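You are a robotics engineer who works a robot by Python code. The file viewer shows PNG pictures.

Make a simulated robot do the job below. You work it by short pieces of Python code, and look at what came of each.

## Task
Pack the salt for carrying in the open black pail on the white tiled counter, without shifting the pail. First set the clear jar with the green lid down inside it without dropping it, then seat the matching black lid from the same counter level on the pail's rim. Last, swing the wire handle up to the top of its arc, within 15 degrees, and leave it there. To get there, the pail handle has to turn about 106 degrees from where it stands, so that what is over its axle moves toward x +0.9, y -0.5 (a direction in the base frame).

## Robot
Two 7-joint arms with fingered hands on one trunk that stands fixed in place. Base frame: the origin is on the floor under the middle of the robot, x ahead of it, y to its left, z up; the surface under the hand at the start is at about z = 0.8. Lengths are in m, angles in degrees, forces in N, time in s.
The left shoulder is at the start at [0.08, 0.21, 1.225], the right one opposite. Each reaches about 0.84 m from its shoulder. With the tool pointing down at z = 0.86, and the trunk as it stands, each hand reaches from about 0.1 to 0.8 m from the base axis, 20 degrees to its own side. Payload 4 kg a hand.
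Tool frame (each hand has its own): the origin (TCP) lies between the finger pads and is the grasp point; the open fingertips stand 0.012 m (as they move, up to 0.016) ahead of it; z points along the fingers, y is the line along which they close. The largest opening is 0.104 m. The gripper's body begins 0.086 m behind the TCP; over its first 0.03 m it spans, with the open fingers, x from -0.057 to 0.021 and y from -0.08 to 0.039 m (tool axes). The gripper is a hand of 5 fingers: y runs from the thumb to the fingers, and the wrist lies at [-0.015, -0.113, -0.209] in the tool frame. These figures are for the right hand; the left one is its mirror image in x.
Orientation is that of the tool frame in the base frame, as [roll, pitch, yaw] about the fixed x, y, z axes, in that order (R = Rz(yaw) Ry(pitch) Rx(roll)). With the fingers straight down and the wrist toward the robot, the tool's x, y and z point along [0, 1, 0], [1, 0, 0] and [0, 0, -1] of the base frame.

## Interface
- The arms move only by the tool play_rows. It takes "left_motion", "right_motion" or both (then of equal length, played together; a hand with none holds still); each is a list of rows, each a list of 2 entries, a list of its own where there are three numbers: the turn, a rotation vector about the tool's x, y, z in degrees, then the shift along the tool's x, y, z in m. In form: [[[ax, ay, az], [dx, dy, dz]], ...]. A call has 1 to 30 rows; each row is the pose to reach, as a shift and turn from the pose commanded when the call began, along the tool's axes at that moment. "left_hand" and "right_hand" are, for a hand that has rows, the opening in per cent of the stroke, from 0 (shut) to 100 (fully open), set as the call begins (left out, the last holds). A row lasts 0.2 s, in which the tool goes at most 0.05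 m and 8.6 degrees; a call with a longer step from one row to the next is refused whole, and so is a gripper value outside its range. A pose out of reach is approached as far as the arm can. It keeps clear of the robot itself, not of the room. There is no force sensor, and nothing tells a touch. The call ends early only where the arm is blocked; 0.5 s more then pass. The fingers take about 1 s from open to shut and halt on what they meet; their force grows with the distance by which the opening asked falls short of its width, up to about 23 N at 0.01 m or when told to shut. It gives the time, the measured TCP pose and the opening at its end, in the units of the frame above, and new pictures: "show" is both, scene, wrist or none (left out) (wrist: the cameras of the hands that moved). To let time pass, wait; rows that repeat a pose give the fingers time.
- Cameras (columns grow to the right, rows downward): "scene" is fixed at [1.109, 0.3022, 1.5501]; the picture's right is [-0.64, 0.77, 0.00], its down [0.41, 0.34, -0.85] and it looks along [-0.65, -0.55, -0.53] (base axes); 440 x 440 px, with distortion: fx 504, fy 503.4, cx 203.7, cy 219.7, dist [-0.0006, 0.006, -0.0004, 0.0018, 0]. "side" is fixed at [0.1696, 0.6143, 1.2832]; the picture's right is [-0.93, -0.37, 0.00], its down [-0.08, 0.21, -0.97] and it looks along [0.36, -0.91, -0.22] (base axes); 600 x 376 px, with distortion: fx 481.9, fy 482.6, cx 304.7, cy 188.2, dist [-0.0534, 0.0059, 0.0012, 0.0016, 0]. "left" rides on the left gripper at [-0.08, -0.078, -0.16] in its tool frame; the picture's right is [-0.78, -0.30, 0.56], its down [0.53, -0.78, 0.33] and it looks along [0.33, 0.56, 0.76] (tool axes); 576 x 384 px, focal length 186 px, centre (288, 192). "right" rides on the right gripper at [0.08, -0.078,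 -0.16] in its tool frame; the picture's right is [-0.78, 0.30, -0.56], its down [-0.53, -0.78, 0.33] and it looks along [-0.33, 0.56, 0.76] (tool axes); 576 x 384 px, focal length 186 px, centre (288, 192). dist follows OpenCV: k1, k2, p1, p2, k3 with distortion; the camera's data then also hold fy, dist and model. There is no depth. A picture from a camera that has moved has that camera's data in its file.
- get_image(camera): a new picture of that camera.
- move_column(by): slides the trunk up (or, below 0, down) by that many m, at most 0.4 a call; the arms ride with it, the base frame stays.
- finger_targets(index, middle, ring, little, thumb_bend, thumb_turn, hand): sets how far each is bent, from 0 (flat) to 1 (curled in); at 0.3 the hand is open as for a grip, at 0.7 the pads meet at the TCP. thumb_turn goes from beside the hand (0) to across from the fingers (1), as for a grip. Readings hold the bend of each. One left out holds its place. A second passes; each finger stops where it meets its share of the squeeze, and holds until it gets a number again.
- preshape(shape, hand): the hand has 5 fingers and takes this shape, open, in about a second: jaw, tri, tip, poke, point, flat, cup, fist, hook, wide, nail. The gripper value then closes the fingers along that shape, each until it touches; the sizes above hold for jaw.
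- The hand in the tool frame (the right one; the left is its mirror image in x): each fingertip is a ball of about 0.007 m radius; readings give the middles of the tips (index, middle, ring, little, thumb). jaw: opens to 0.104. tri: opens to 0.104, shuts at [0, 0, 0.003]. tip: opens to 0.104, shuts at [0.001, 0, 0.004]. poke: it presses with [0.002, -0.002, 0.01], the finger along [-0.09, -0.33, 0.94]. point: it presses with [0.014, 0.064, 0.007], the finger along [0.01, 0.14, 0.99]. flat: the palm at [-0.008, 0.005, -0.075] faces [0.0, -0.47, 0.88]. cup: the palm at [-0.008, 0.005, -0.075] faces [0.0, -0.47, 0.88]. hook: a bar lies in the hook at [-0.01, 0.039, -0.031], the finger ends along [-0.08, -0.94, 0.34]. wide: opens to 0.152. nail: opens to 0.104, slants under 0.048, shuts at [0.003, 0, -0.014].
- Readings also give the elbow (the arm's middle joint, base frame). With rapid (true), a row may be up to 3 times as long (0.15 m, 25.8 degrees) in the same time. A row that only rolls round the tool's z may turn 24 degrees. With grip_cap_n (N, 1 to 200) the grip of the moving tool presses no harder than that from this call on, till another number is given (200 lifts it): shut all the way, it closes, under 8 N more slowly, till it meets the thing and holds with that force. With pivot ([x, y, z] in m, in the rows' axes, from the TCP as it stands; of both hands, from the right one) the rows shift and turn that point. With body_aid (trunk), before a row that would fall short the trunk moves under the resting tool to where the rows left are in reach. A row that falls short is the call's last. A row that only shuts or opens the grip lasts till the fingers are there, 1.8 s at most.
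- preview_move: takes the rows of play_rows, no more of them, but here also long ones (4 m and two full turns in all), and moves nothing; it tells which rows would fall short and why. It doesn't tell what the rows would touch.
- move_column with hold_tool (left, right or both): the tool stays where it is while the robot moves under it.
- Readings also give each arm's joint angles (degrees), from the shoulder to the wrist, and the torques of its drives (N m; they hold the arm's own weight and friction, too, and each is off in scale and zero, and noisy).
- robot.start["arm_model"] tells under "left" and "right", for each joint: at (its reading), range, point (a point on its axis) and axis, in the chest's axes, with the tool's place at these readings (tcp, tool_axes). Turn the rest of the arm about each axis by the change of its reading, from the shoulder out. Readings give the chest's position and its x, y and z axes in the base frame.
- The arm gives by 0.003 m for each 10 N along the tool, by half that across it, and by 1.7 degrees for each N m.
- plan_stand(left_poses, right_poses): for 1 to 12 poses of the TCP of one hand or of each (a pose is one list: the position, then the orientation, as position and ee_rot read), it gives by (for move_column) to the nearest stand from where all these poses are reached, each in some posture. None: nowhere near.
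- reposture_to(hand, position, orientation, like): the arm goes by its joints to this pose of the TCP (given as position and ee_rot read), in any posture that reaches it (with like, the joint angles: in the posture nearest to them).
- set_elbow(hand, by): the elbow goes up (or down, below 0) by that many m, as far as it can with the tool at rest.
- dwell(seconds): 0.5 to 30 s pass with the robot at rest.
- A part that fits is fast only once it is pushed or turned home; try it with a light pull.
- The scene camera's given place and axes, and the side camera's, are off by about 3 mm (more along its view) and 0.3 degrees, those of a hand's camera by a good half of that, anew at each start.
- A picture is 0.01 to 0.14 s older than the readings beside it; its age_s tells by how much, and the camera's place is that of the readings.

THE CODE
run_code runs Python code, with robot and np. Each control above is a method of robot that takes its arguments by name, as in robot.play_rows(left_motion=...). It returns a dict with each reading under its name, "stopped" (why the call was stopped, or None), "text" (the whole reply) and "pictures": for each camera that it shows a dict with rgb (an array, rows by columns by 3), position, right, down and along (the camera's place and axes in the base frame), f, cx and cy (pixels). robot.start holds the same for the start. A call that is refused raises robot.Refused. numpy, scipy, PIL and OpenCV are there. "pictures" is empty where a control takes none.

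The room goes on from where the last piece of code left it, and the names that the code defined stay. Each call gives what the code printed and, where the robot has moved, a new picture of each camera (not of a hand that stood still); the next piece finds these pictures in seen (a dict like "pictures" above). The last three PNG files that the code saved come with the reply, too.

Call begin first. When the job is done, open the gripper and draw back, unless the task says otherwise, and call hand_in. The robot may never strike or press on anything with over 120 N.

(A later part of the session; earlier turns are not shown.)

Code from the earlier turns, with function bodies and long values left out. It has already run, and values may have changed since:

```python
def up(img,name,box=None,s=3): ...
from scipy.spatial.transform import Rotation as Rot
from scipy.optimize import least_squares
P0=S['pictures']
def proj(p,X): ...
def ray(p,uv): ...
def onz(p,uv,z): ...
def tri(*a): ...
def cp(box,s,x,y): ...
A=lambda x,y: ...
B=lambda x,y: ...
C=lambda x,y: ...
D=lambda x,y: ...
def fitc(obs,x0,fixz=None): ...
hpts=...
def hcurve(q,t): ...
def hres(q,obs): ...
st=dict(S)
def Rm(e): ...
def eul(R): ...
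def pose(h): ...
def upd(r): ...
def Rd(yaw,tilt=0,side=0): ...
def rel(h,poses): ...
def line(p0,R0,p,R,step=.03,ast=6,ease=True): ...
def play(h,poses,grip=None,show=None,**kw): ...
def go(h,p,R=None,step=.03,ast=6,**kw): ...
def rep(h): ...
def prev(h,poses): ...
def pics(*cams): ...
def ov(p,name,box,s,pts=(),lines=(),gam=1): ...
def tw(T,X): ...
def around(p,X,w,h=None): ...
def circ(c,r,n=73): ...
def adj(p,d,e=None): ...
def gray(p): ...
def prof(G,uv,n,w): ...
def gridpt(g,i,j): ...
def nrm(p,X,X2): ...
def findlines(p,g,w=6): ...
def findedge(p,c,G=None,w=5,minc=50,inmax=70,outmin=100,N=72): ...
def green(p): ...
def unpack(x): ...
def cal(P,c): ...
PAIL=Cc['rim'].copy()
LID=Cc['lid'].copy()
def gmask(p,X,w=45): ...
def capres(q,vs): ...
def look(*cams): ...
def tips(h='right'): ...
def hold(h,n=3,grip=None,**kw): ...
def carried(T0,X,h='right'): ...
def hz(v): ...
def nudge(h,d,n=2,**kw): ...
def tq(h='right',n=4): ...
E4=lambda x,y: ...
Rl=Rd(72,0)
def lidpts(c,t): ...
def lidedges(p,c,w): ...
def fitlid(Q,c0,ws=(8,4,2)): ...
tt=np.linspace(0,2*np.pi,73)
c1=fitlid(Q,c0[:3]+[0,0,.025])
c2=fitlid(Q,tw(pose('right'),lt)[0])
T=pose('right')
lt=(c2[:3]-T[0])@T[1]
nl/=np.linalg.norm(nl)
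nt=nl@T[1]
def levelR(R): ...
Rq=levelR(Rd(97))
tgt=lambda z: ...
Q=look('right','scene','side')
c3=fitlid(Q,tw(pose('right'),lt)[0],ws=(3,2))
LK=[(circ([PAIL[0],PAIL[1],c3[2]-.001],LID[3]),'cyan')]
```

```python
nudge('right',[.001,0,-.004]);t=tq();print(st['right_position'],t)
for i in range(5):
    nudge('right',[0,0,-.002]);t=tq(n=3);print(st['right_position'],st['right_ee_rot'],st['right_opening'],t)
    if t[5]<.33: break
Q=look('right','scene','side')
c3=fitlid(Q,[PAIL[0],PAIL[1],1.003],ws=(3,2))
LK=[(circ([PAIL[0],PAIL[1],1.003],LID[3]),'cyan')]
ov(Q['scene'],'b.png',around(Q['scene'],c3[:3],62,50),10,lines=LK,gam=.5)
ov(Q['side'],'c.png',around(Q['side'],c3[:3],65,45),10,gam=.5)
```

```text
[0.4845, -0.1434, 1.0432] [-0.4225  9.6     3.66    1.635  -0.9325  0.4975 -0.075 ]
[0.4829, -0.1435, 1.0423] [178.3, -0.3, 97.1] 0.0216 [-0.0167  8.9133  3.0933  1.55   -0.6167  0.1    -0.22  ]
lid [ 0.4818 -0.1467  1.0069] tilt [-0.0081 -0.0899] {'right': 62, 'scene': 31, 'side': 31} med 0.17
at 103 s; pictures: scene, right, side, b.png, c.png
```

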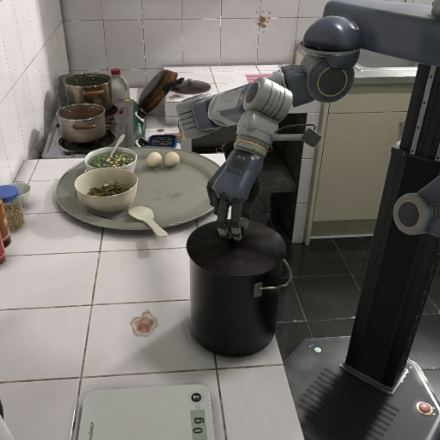

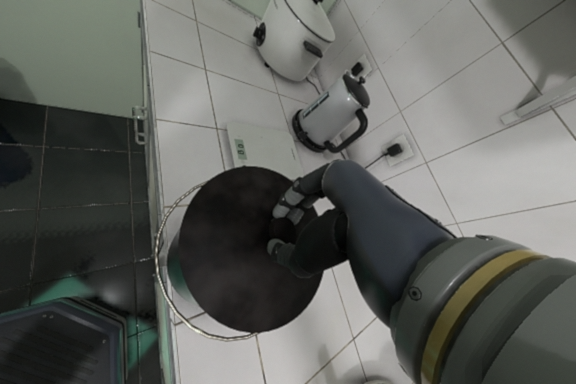

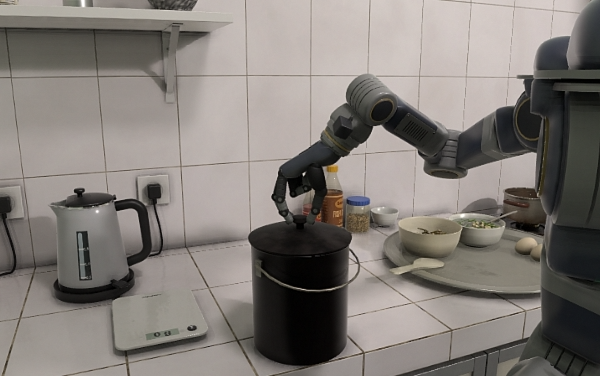

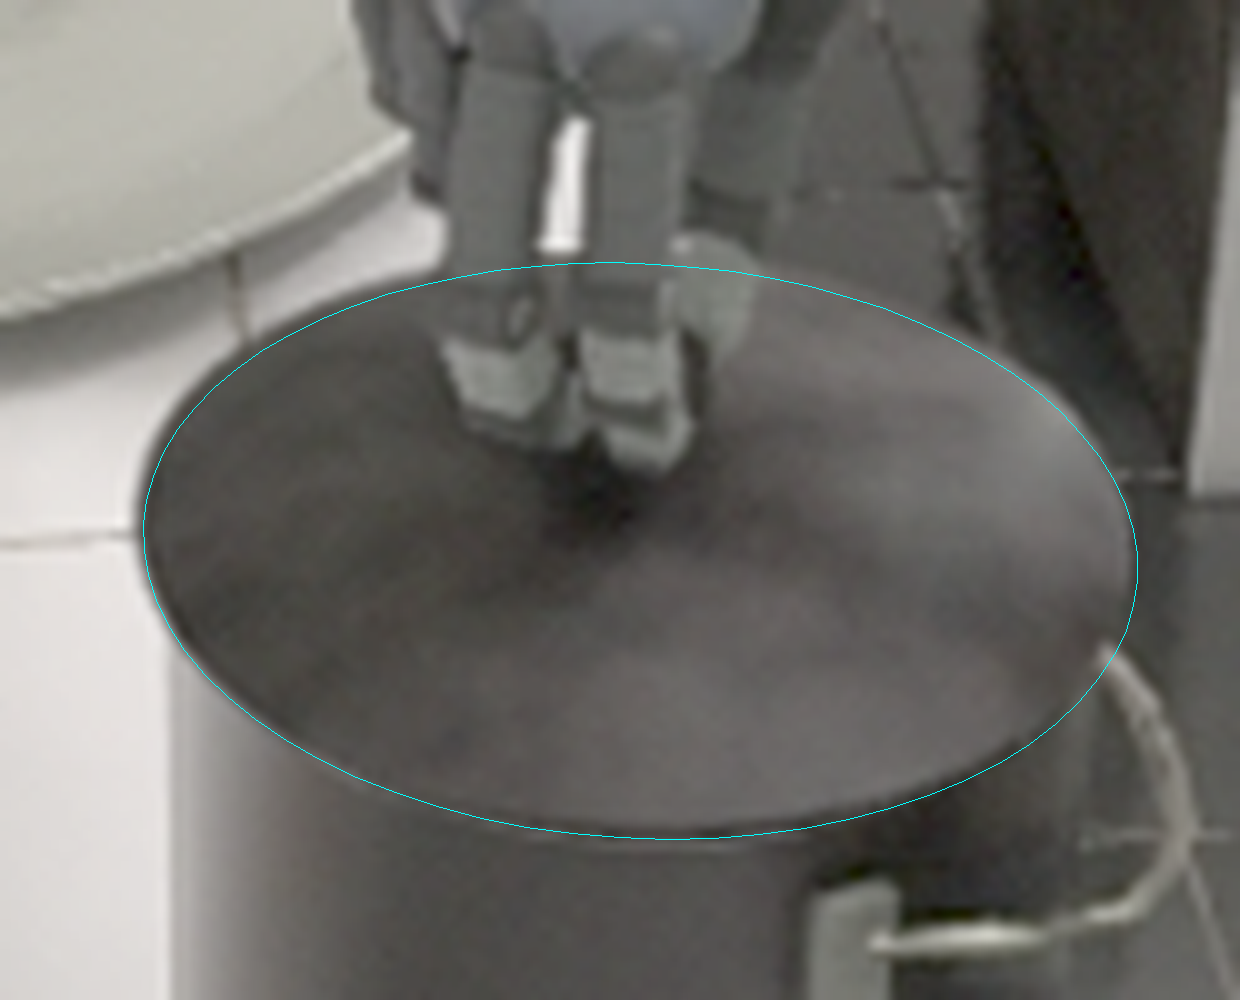

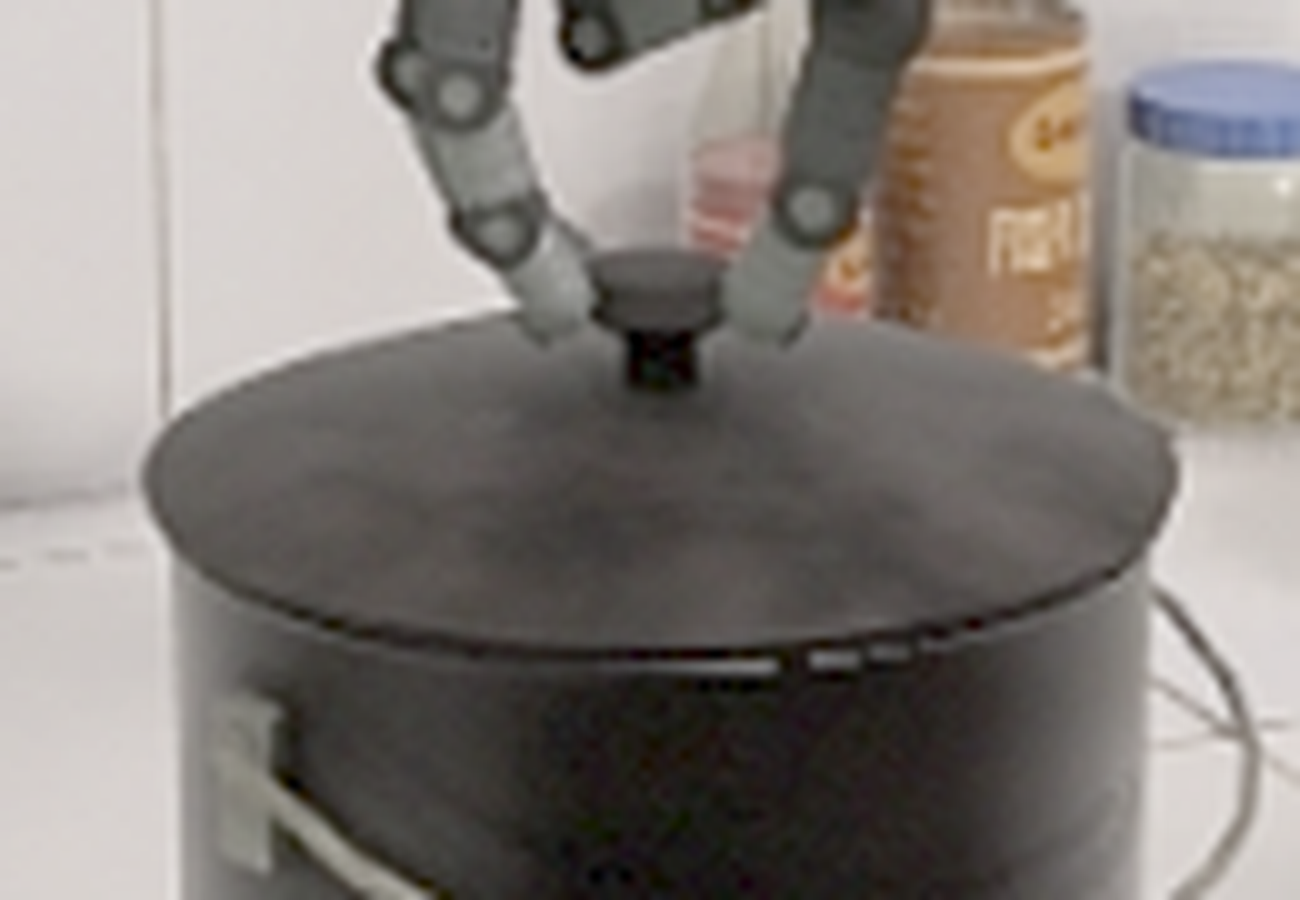

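```python
hold('right',5,48)
go('right',pose('right')[0]+[0,0,.07],step=.012)
Q=look('right','scene','side')
c4=fitlid(Q,[PAIL[0],PAIL[1],1.006],ws=(3,2))
ov(Q['right'],'a.png',(140,160,340,360),5,gam=.6)
ov(Q['scene'],'b.png',around(Q['scene'],c3[:3],62,50),10,gam=.5)
ov(Q['side'],'c.png',around(Q['side'],c3[:3],65,45),10,gam=.5)
```

```text
right [0.4839, -0.1432, 1.0403] [178.3, -0.4, 97.0] open 0.0499 J [46.6, 71.7, -72.3, 115.1, 48.6, -89.3, 50.2] t 105.1
right [0.4839, -0.1434, 1.1113] [178.3, -0.3, 97.1] open 0.0499 J [42.8, 80.9, -61.3, 112.3, 59.0, -96.9, 49.7] t 107.0
lid [ 0.4827 -0.1469  1.0066] tilt [ 0.053  -0.0633] {'right': 73, 'scene': 36, 'side': 29} med 0.15
at 107 s; pictures: scene, right, side, a.png, b.png, c.png
```

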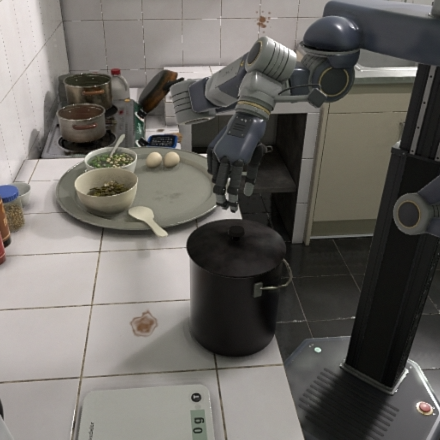

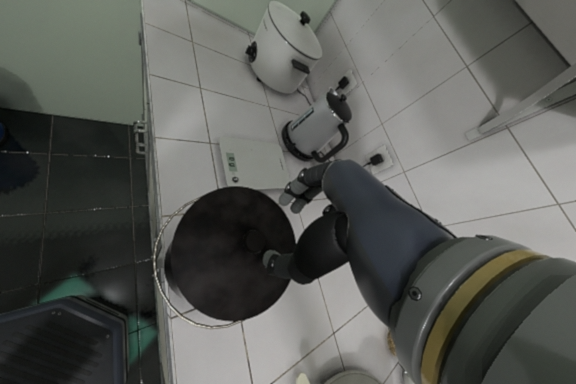

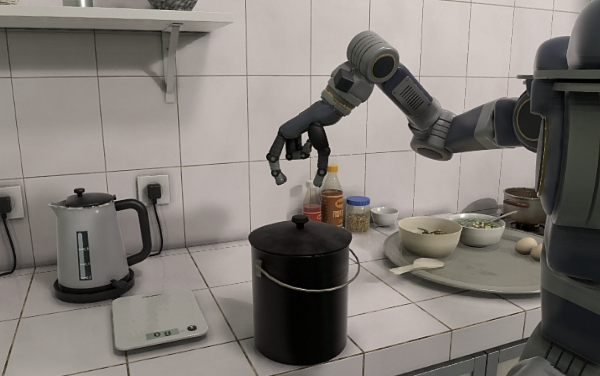

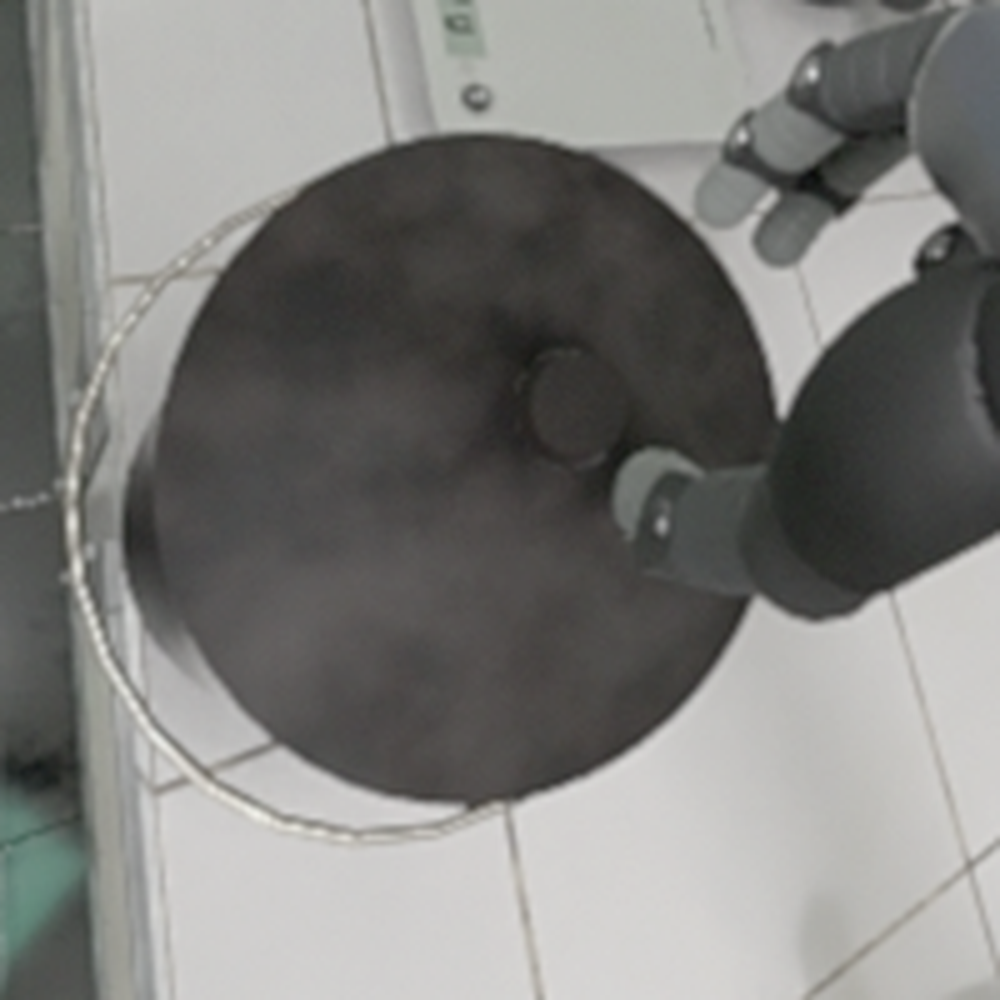

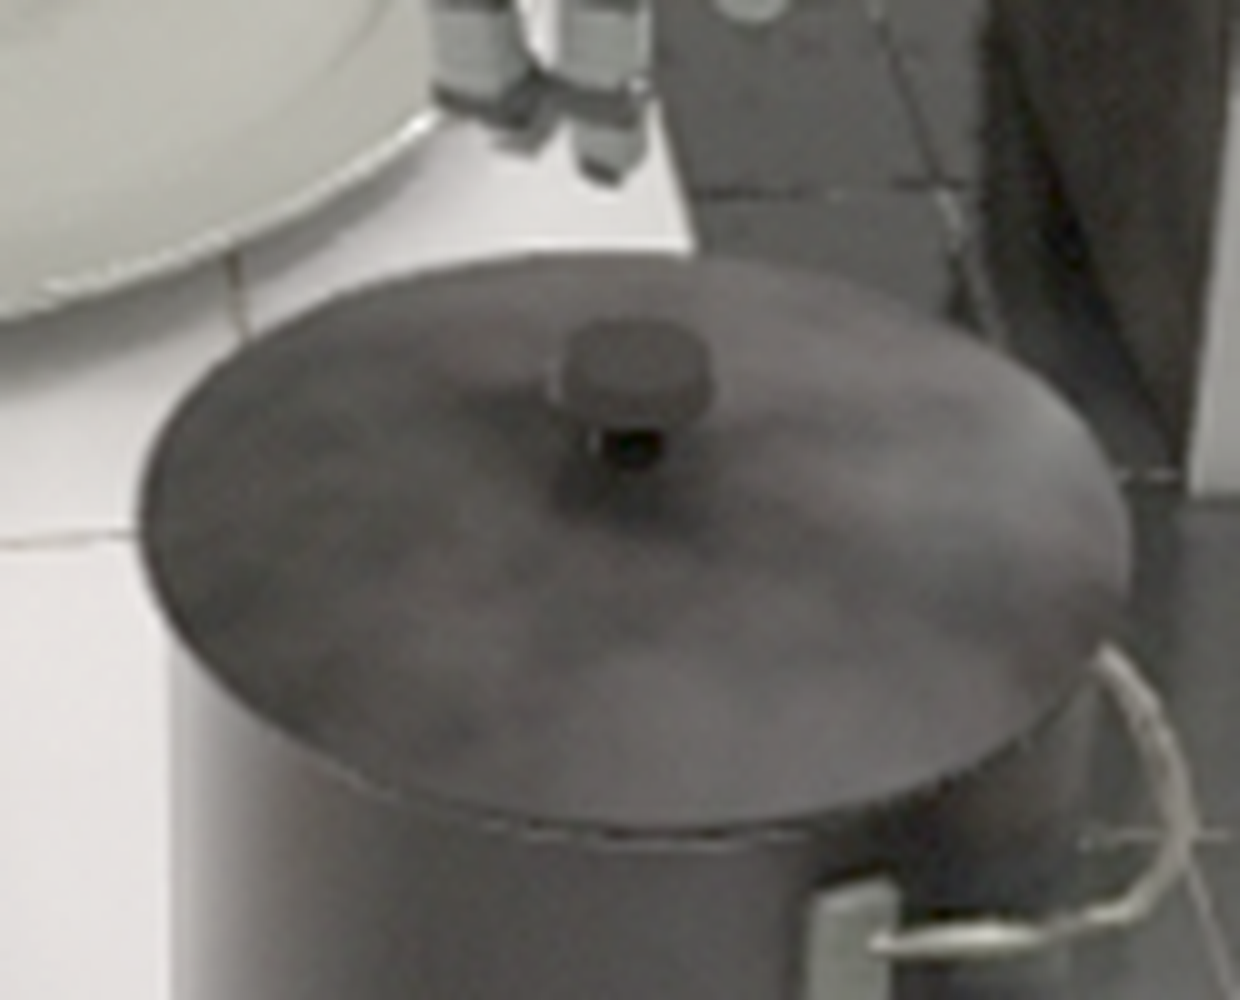

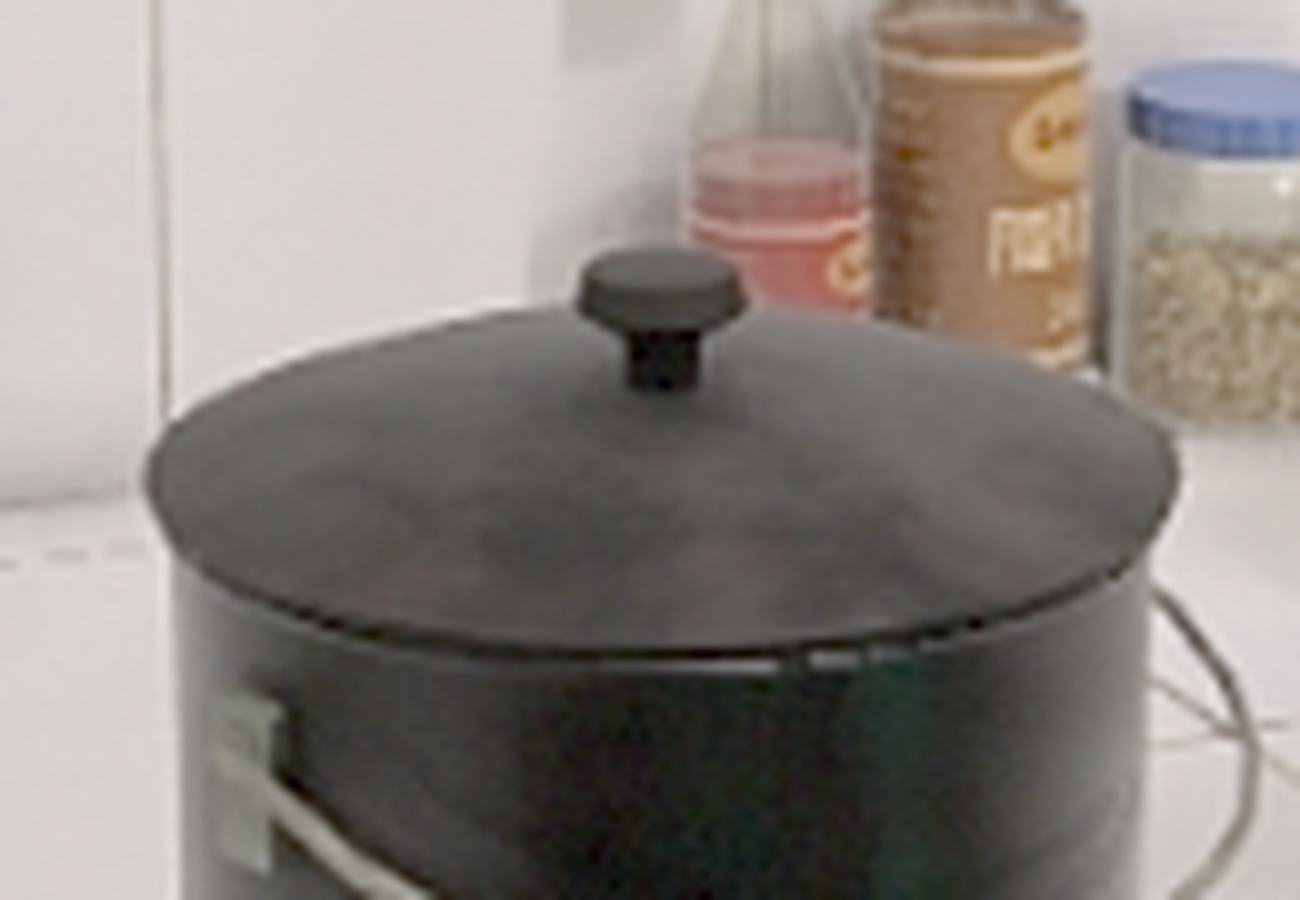

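```python
QA=Q
go('right',[.40,-.22,1.10],Rd(140,-20),step=.025,ast=5);print(st['right_elbow'])
QB=look('right')
hq=np.array([.481,-.146,.977,1.087,-1.8617,.1004,.1098])
th_=np.linspace(0,np.pi,60)
ov(QB['right'],'a.png',(60,100,400,384),3.5,lines=[(hcurve(hq,th_),'red')],gam=.7)
ov(QA['right'],'b.png',(140,160,340,360),5,lines=[(hcurve(hq,th_),'red')],gam=.7)
ov(QA['side'],'c.png',(240,220,380,310),9,lines=[(hcurve(hq,th_),'red')],gam=.7)
```

```text
right [0.4001, -0.2212, 1.1012] [160.0, -0.1, 140.1] open 0.0499 J [79.4, 54.0, -52.2, 119.4, 94.2, -84.4, -22.1] t 109.8
[0.1073, -0.4468, 1.0372]
at 110 s; pictures: scene, right, side, a.png, b.png, c.png
```

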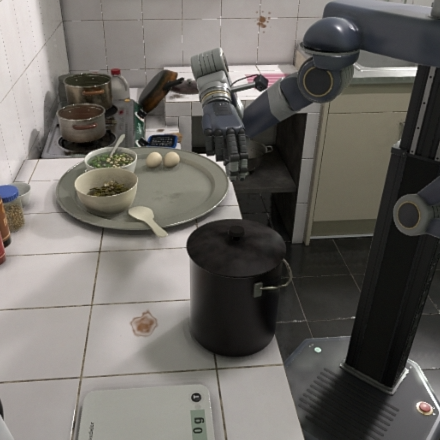

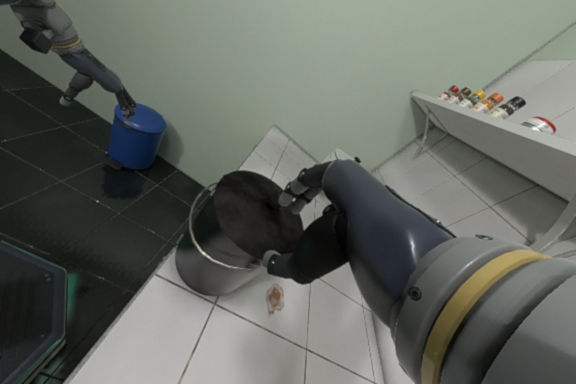

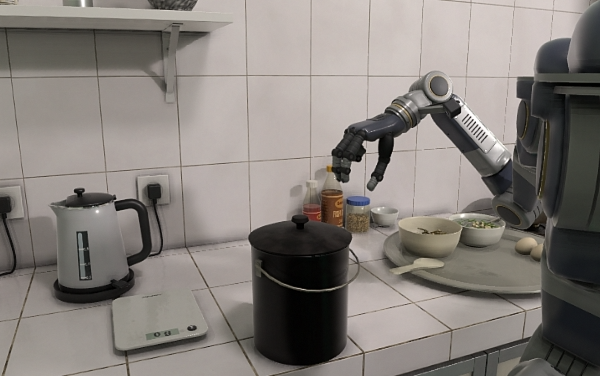

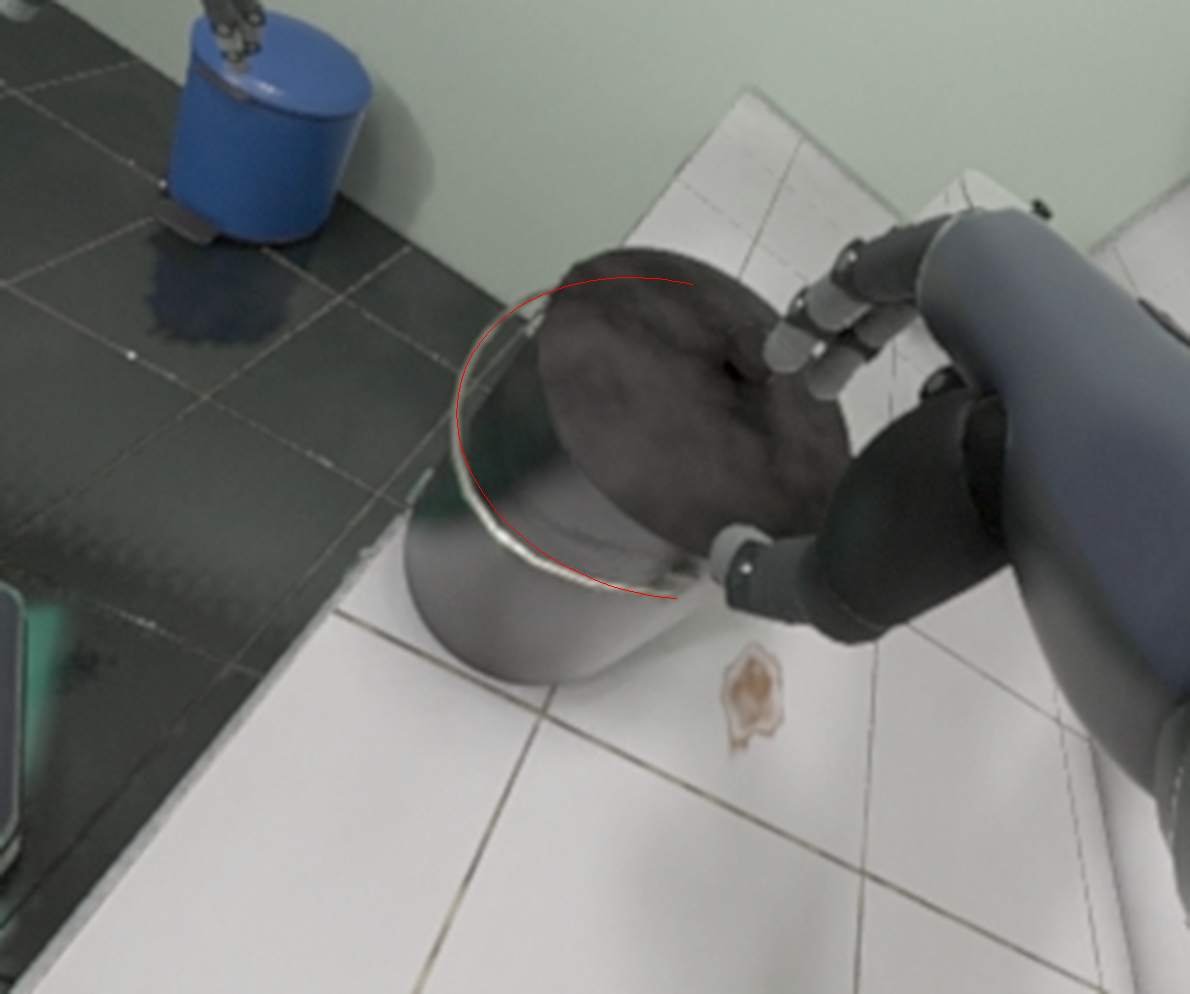

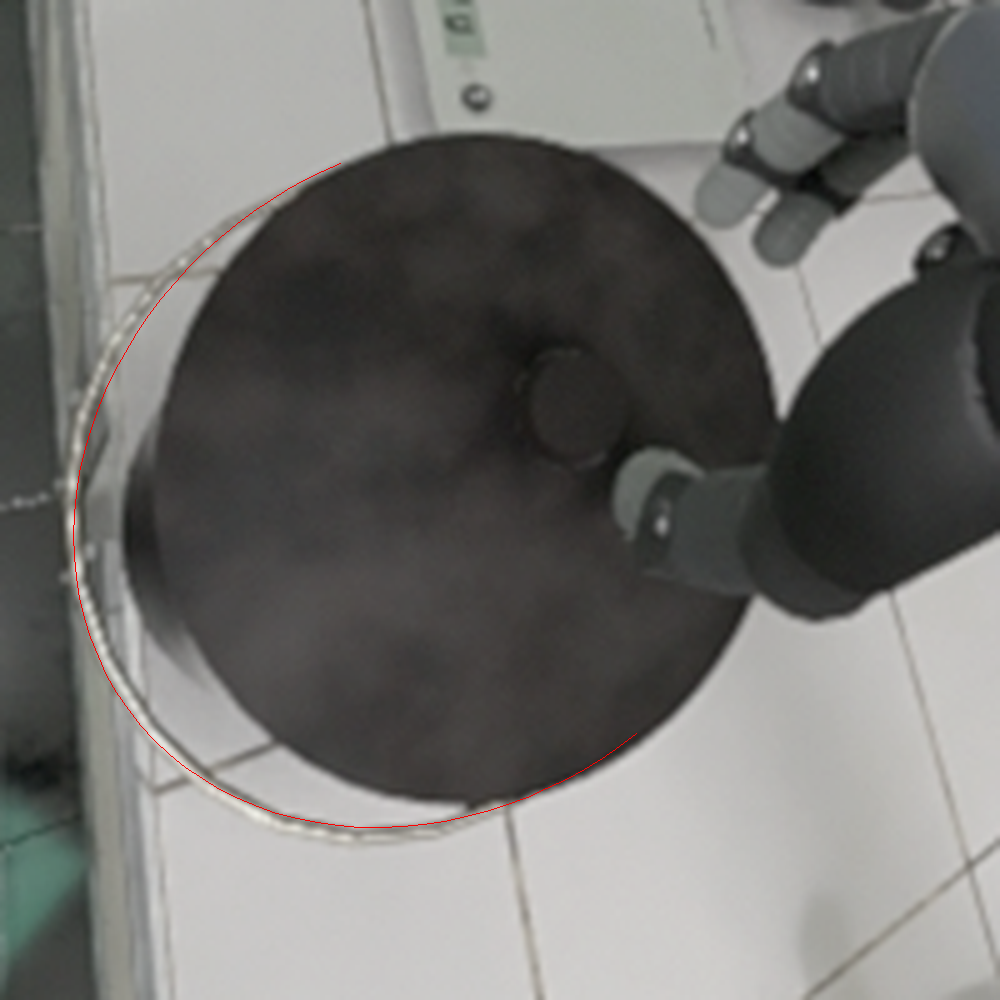

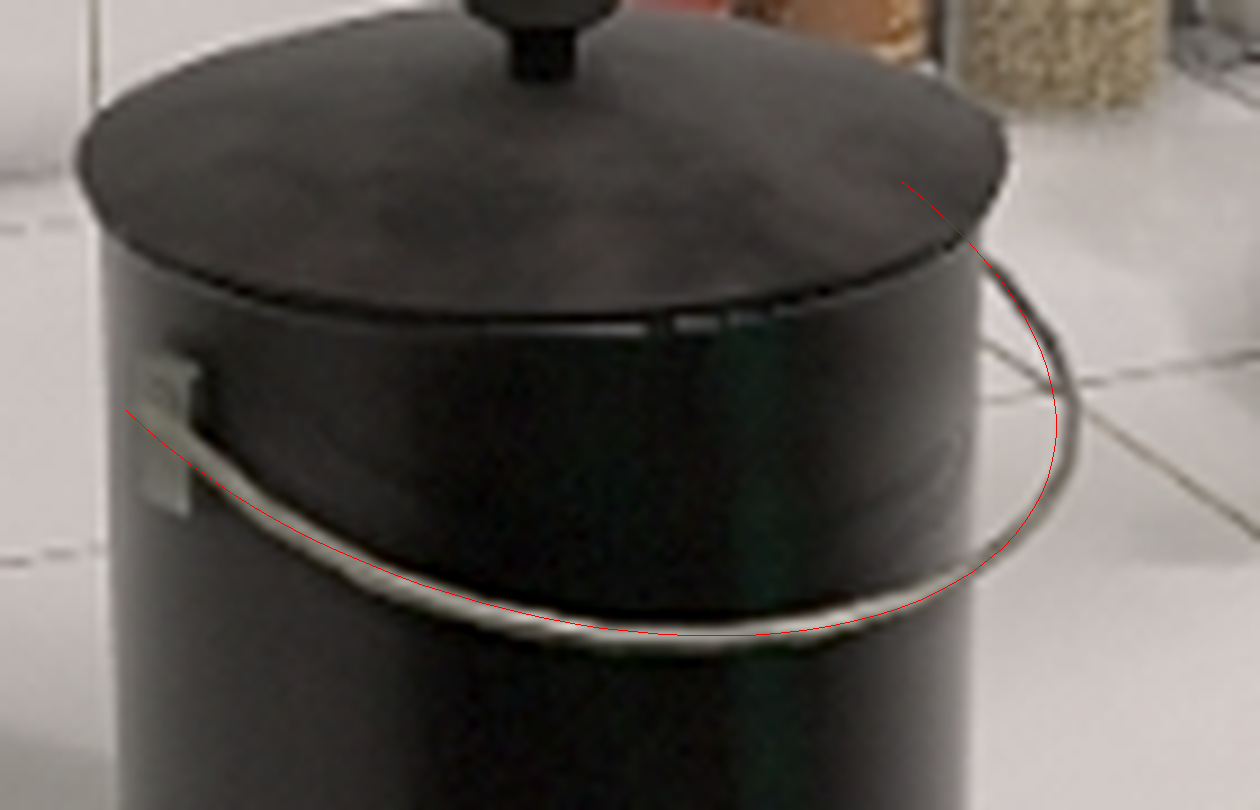

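```python
hobs=[(cal(P0,'side'),hpts[0][1]),(cal(P0,'scene'),hpts[1][1]),(cal(P0,'right'),hpts[2][1]),(cal(P0,'left'),hpts[3][1]),
(QB['right'],[cp((60,100),3.5,*a) for a in [(540,293),(495,322),(466,365),(454,420),(463,480),(498,535),(545,566),(600,585),(640,589)]]),
(QA['right'],[cp((140,160),5,*a) for a in [(250,215),(185,263),(125,330),(88,400),(72,500),(82,590),(112,675),(165,752),(240,808),(330,835),(420,832)]]),
(QA['side'],[cp((240,220),9,*a) for a in [(180,440),(260,515),(380,582),(520,622),(690,638),(850,616),(980,566),(1052,495),(1074,405),(1050,335),(1000,277)]])]
def hcurve(q,t):
    cx,cy,cz,psi,th,a,b,leg=q
    ax=np.array([np.cos(psi),np.sin(psi),0]);d=np.array([np.sin(psi),-np.cos(psi),0])
    u=np.cos(th)*np.array([0,0,1.])+np.sin(th)*d
    X=np.r_[np.c_[np.full(30,a),np.linspace(0,leg,30)],np.c_[a*np.cos(t),leg+(b-leg)*np.sin(t)],np.c_[np.full(30,-a),np.linspace(leg,0,30)]]
    return np.array([cx,cy,cz])+X[:,:1]*ax+X[:,1:]*u
def hres(q,obs):
    c=hcurve(q,np.linspace(0,np.pi,400));r=[]
    for p,pts in obs:
        C2=proj(p,c)
        for uv in pts:
            k=min(np.argmin(np.linalg.norm(C2-uv,axis=1)),len(c)-3);t=C2[k+2]-C2[max(k-2,0)];t/=np.linalg.norm(t)
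            r.append((t[0]*(uv[1]-C2[k,1])-t[1]*(uv[0]-C2[k,0]))*((c[k]-p['position'])@p['along'])/p['f'])
    return np.array(r)
lug=tri((cal(P0,'scene'),A(1043,434)),(cal(P0,'side'),B(385,583)));print('lug',lug)
s=least_squares(lambda q:np.r_[hres(q,hobs),5*(q[0]-.481),5*(q[1]+.146),(q[2]-lug[0][2])],[.481,-.146,.975,1.087,-1.85,.097,.11,.012],x_scale=[.001]*3+[.01]*2+[.001]*3);hq=s.x;print(hq,np.degrees(hq[3:5]),s.fun.std())
ov(QB['right'],'a.png',(160,150,300,290),7,lines=[(hcurve(hq,th_),'red')],gam=.7)
ov(QA['side'],'c.png',(240,220,380,310),9,lines=[(hcurve(hq,th_),'red')],gam=.7)
ov(QA['scene'],'b.png',(230,240,310,310),12,lines=[(hcurve(hq,th_),'red')],gam=.7)
```

```text
lug (array([ 0.5235, -0.0602,  0.9752]), [0.0006, 0.0006])
[ 0.4809 -0.1461  0.9762  1.1093 -1.8504  0.0967  0.1093  0.0254] [  63.556  -106.0207] 0.0008271447461926363
at 110 s; pictures: a.png, c.png, b.png
```

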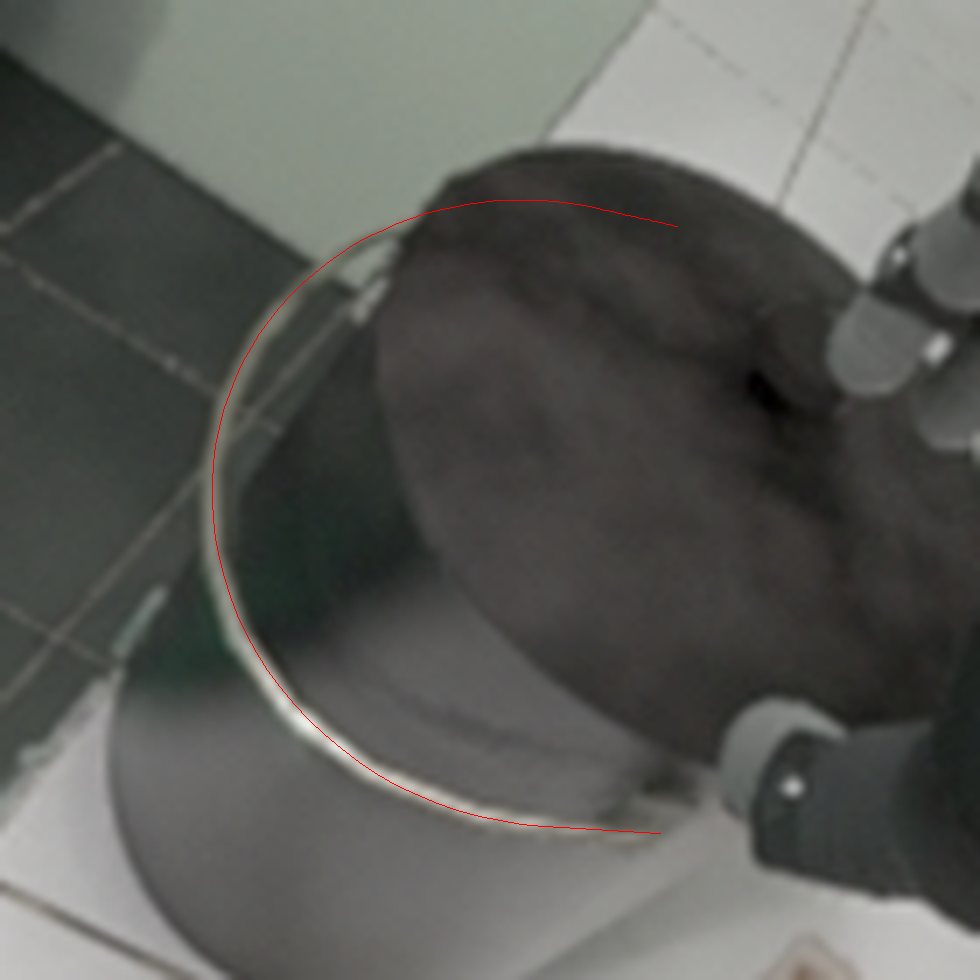

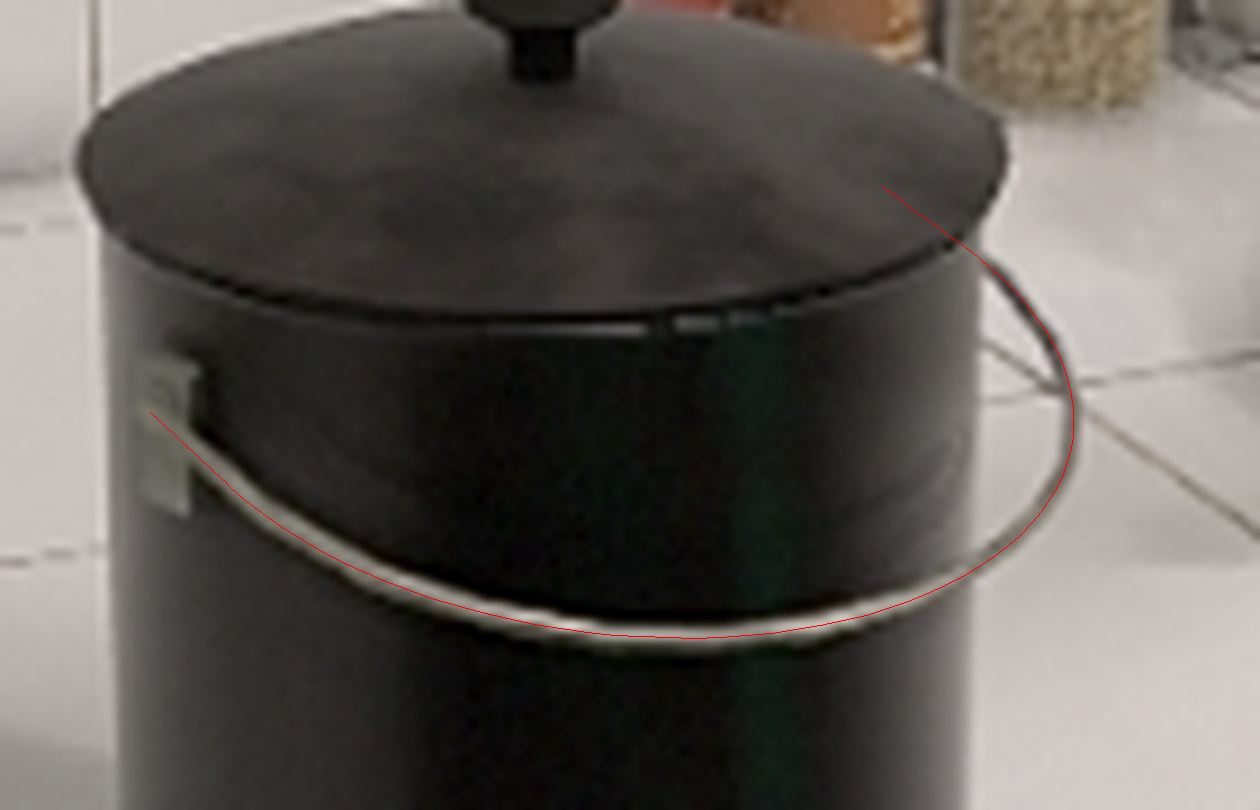

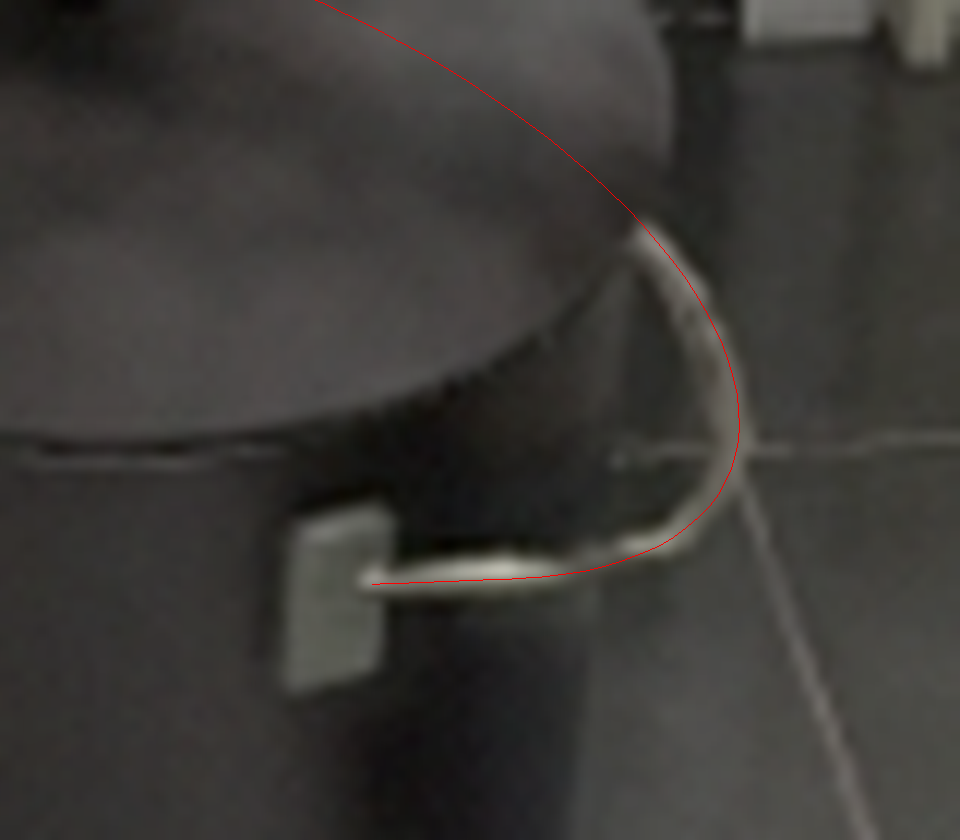

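```python
r=upd(robot.preshape(shape='point',hand='right'));print(np.array(st['right_fingertips']),st['right_bend'])
HC=hq[:3].copy();AX=np.array([np.cos(hq[3]),np.sin(hq[3]),0]);DD=np.array([np.sin(hq[3]),-np.cos(hq[3]),0]);Z=np.array([0,0,1.])
TIP=np.array(st['right_fingertips'][0]);FD=np.array([.01,.14,.99]);FD/=np.linalg.norm(FD)
def U(th): th=np.radians(th);return np.sin(th)*DD+np.cos(th)*Z
def Rfinger(yawoff,roll):
    # finger level, yawed from DD toward +AX; roll 0 = palm down, 90 = back of hand toward +AX
    f=np.cos(np.radians(yawoff))*DD+np.sin(np.radians(yawoff))*AX;l=np.cross(Z,f)
    y=np.cos(np.radians(roll))*Z+np.sin(np.radians(roll))*l
    W=np.stack([np.cross(y,f),y,f],1)
    yt=np.array([0,1.,0]);yt-=FD*(yt@FD);yt/=np.linalg.norm(yt)
    return W@np.stack([np.cross(yt,FD),yt,FD],1).T
def hpose(thb,rb,Rs,k=.6,th0=-111):
    R=Rot.from_rotvec(AX*np.radians(k*max(0,thb-th0))).as_matrix()@Rs
    return HC+rb*U(thb)-R@TIP,R
for yo,ro in [(20,90),(20,110),(25,70)]:
    Rs=Rfinger(yo,ro)
    ps=[hpose(-90,.17,Rs,0),hpose(-115,.14,Rs),hpose(-115,.113,Rs)]+[hpose(a,.109,Rs) for a in (-100,-80,-60,-40,-20,-5)]
    print(yo,ro,[tw(T,[-.015,-.113,-.209])[0].round(3) for T in (ps[0],ps[2],ps[5],ps[-1])],(ps[-1][1]@FD).round(2),'cam',[tw(T,[.08,-.078,-.16])[0].round(3) for T in (ps[2],ps[-1])])
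    prev('right',ps)
Q=look('right','side','scene')
ov(Q['side'],'a.png',(310,60,470,220),6,pts=[(tips(),'cyan')])
```

```text
[[ 0.0145  0.0633 -0.001 ]
 [-0.0104 -0.008  -0.0521]
 [-0.0254 -0.0108 -0.0574]
 [-0.0366 -0.0113 -0.0601]
 [ 0.0196  0.0327 -0.0266]] [0.28, 0.96, 0.97, 0.95, 0.98, 0.6]
20 90 [array([ 0.083, -0.189,  1.004]), array([ 0.143, -0.219,  0.956]), array([ 0.184, -0.239,  1.139]), array([ 0.332, -0.313,  1.247])] [ 0.53  0.12 -0.84] cam [array([ 0.201, -0.198,  0.861]), array([ 0.292, -0.243,  1.167])]
right hand would fall short: row 1, 2, 3, 4, 5, 6, 7 (row 1: the arm would meet the robot's body; short by 0.109 m and 60.0 degrees; another posture of the arm reaches the last pose; with body_aid the robot looks for a place from which the rows are in reach)
right fingertips at the last pose, as now bent (base frame): [[0.473, -0.141, 1.084], [0.441, -0.216, 1.126], [0.449, -0.224, 1.138], [0.458, -0.229, 1.145], [0.445, -0.167, 1.099]]
20 110 [array([ 0.085, -0.171,  1.052]), array([ 0.146, -0.201,  1.004]), array([ 0.209, -0.232,  1.184]), array([ 0.375, -0.315,  1.274])] [ 0.53  0.12 -0.84] cam [array([ 0.199, -0.213,  0.906]), array([ 0.324, -0.275,  1.182])]
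right hand would fall short: row 1, 2, 3, 4, 5, 6 (row 1: the arm would meet the robot's body; short by 0.103 m and 67.0 degrees; another posture of the arm reaches the last pose; with body_aid the robot looks for a place from which the rows are in reach)
right fingertips at the last pose, as now bent (base frame): [[0.472, -0.14, 1.084], [0.461, -0.213, 1.139], [0.47, -0.217, 1.152], [0.479, -0.217, 1.16], [0.452, -0.171, 1.103]]
25 70 [array([ 0.094, -0.211,  0.952]), array([ 0.155, -0.241,  0.904]), array([ 0.169, -0.248,  1.085]), array([ 0.292, -0.309,  1.206])] [ 0.55  0.2  -0.81] cam [array([ 0.211, -0.184,  0.825]), array([ 0.272, -0.214,  1.149])]
right hand would fall short: row 1, 2, 3, 4, 5, 6, 7 (row 1: the arm would meet the robot's body; short by 0.102 m and 47.0 degrees; another posture of the arm reaches the last pose; with body_aid the robot looks for a place from which the rows are in reach)
right fingertips at the last pose, as now bent (base frame): [[0.473, -0.141, 1.084], [0.423, -0.214, 1.108], [0.429, -0.227, 1.116], [0.436, -0.236, 1.122], [0.439, -0.163, 1.093]]
at 111 s; pictures: scene, right, side, a.png
```

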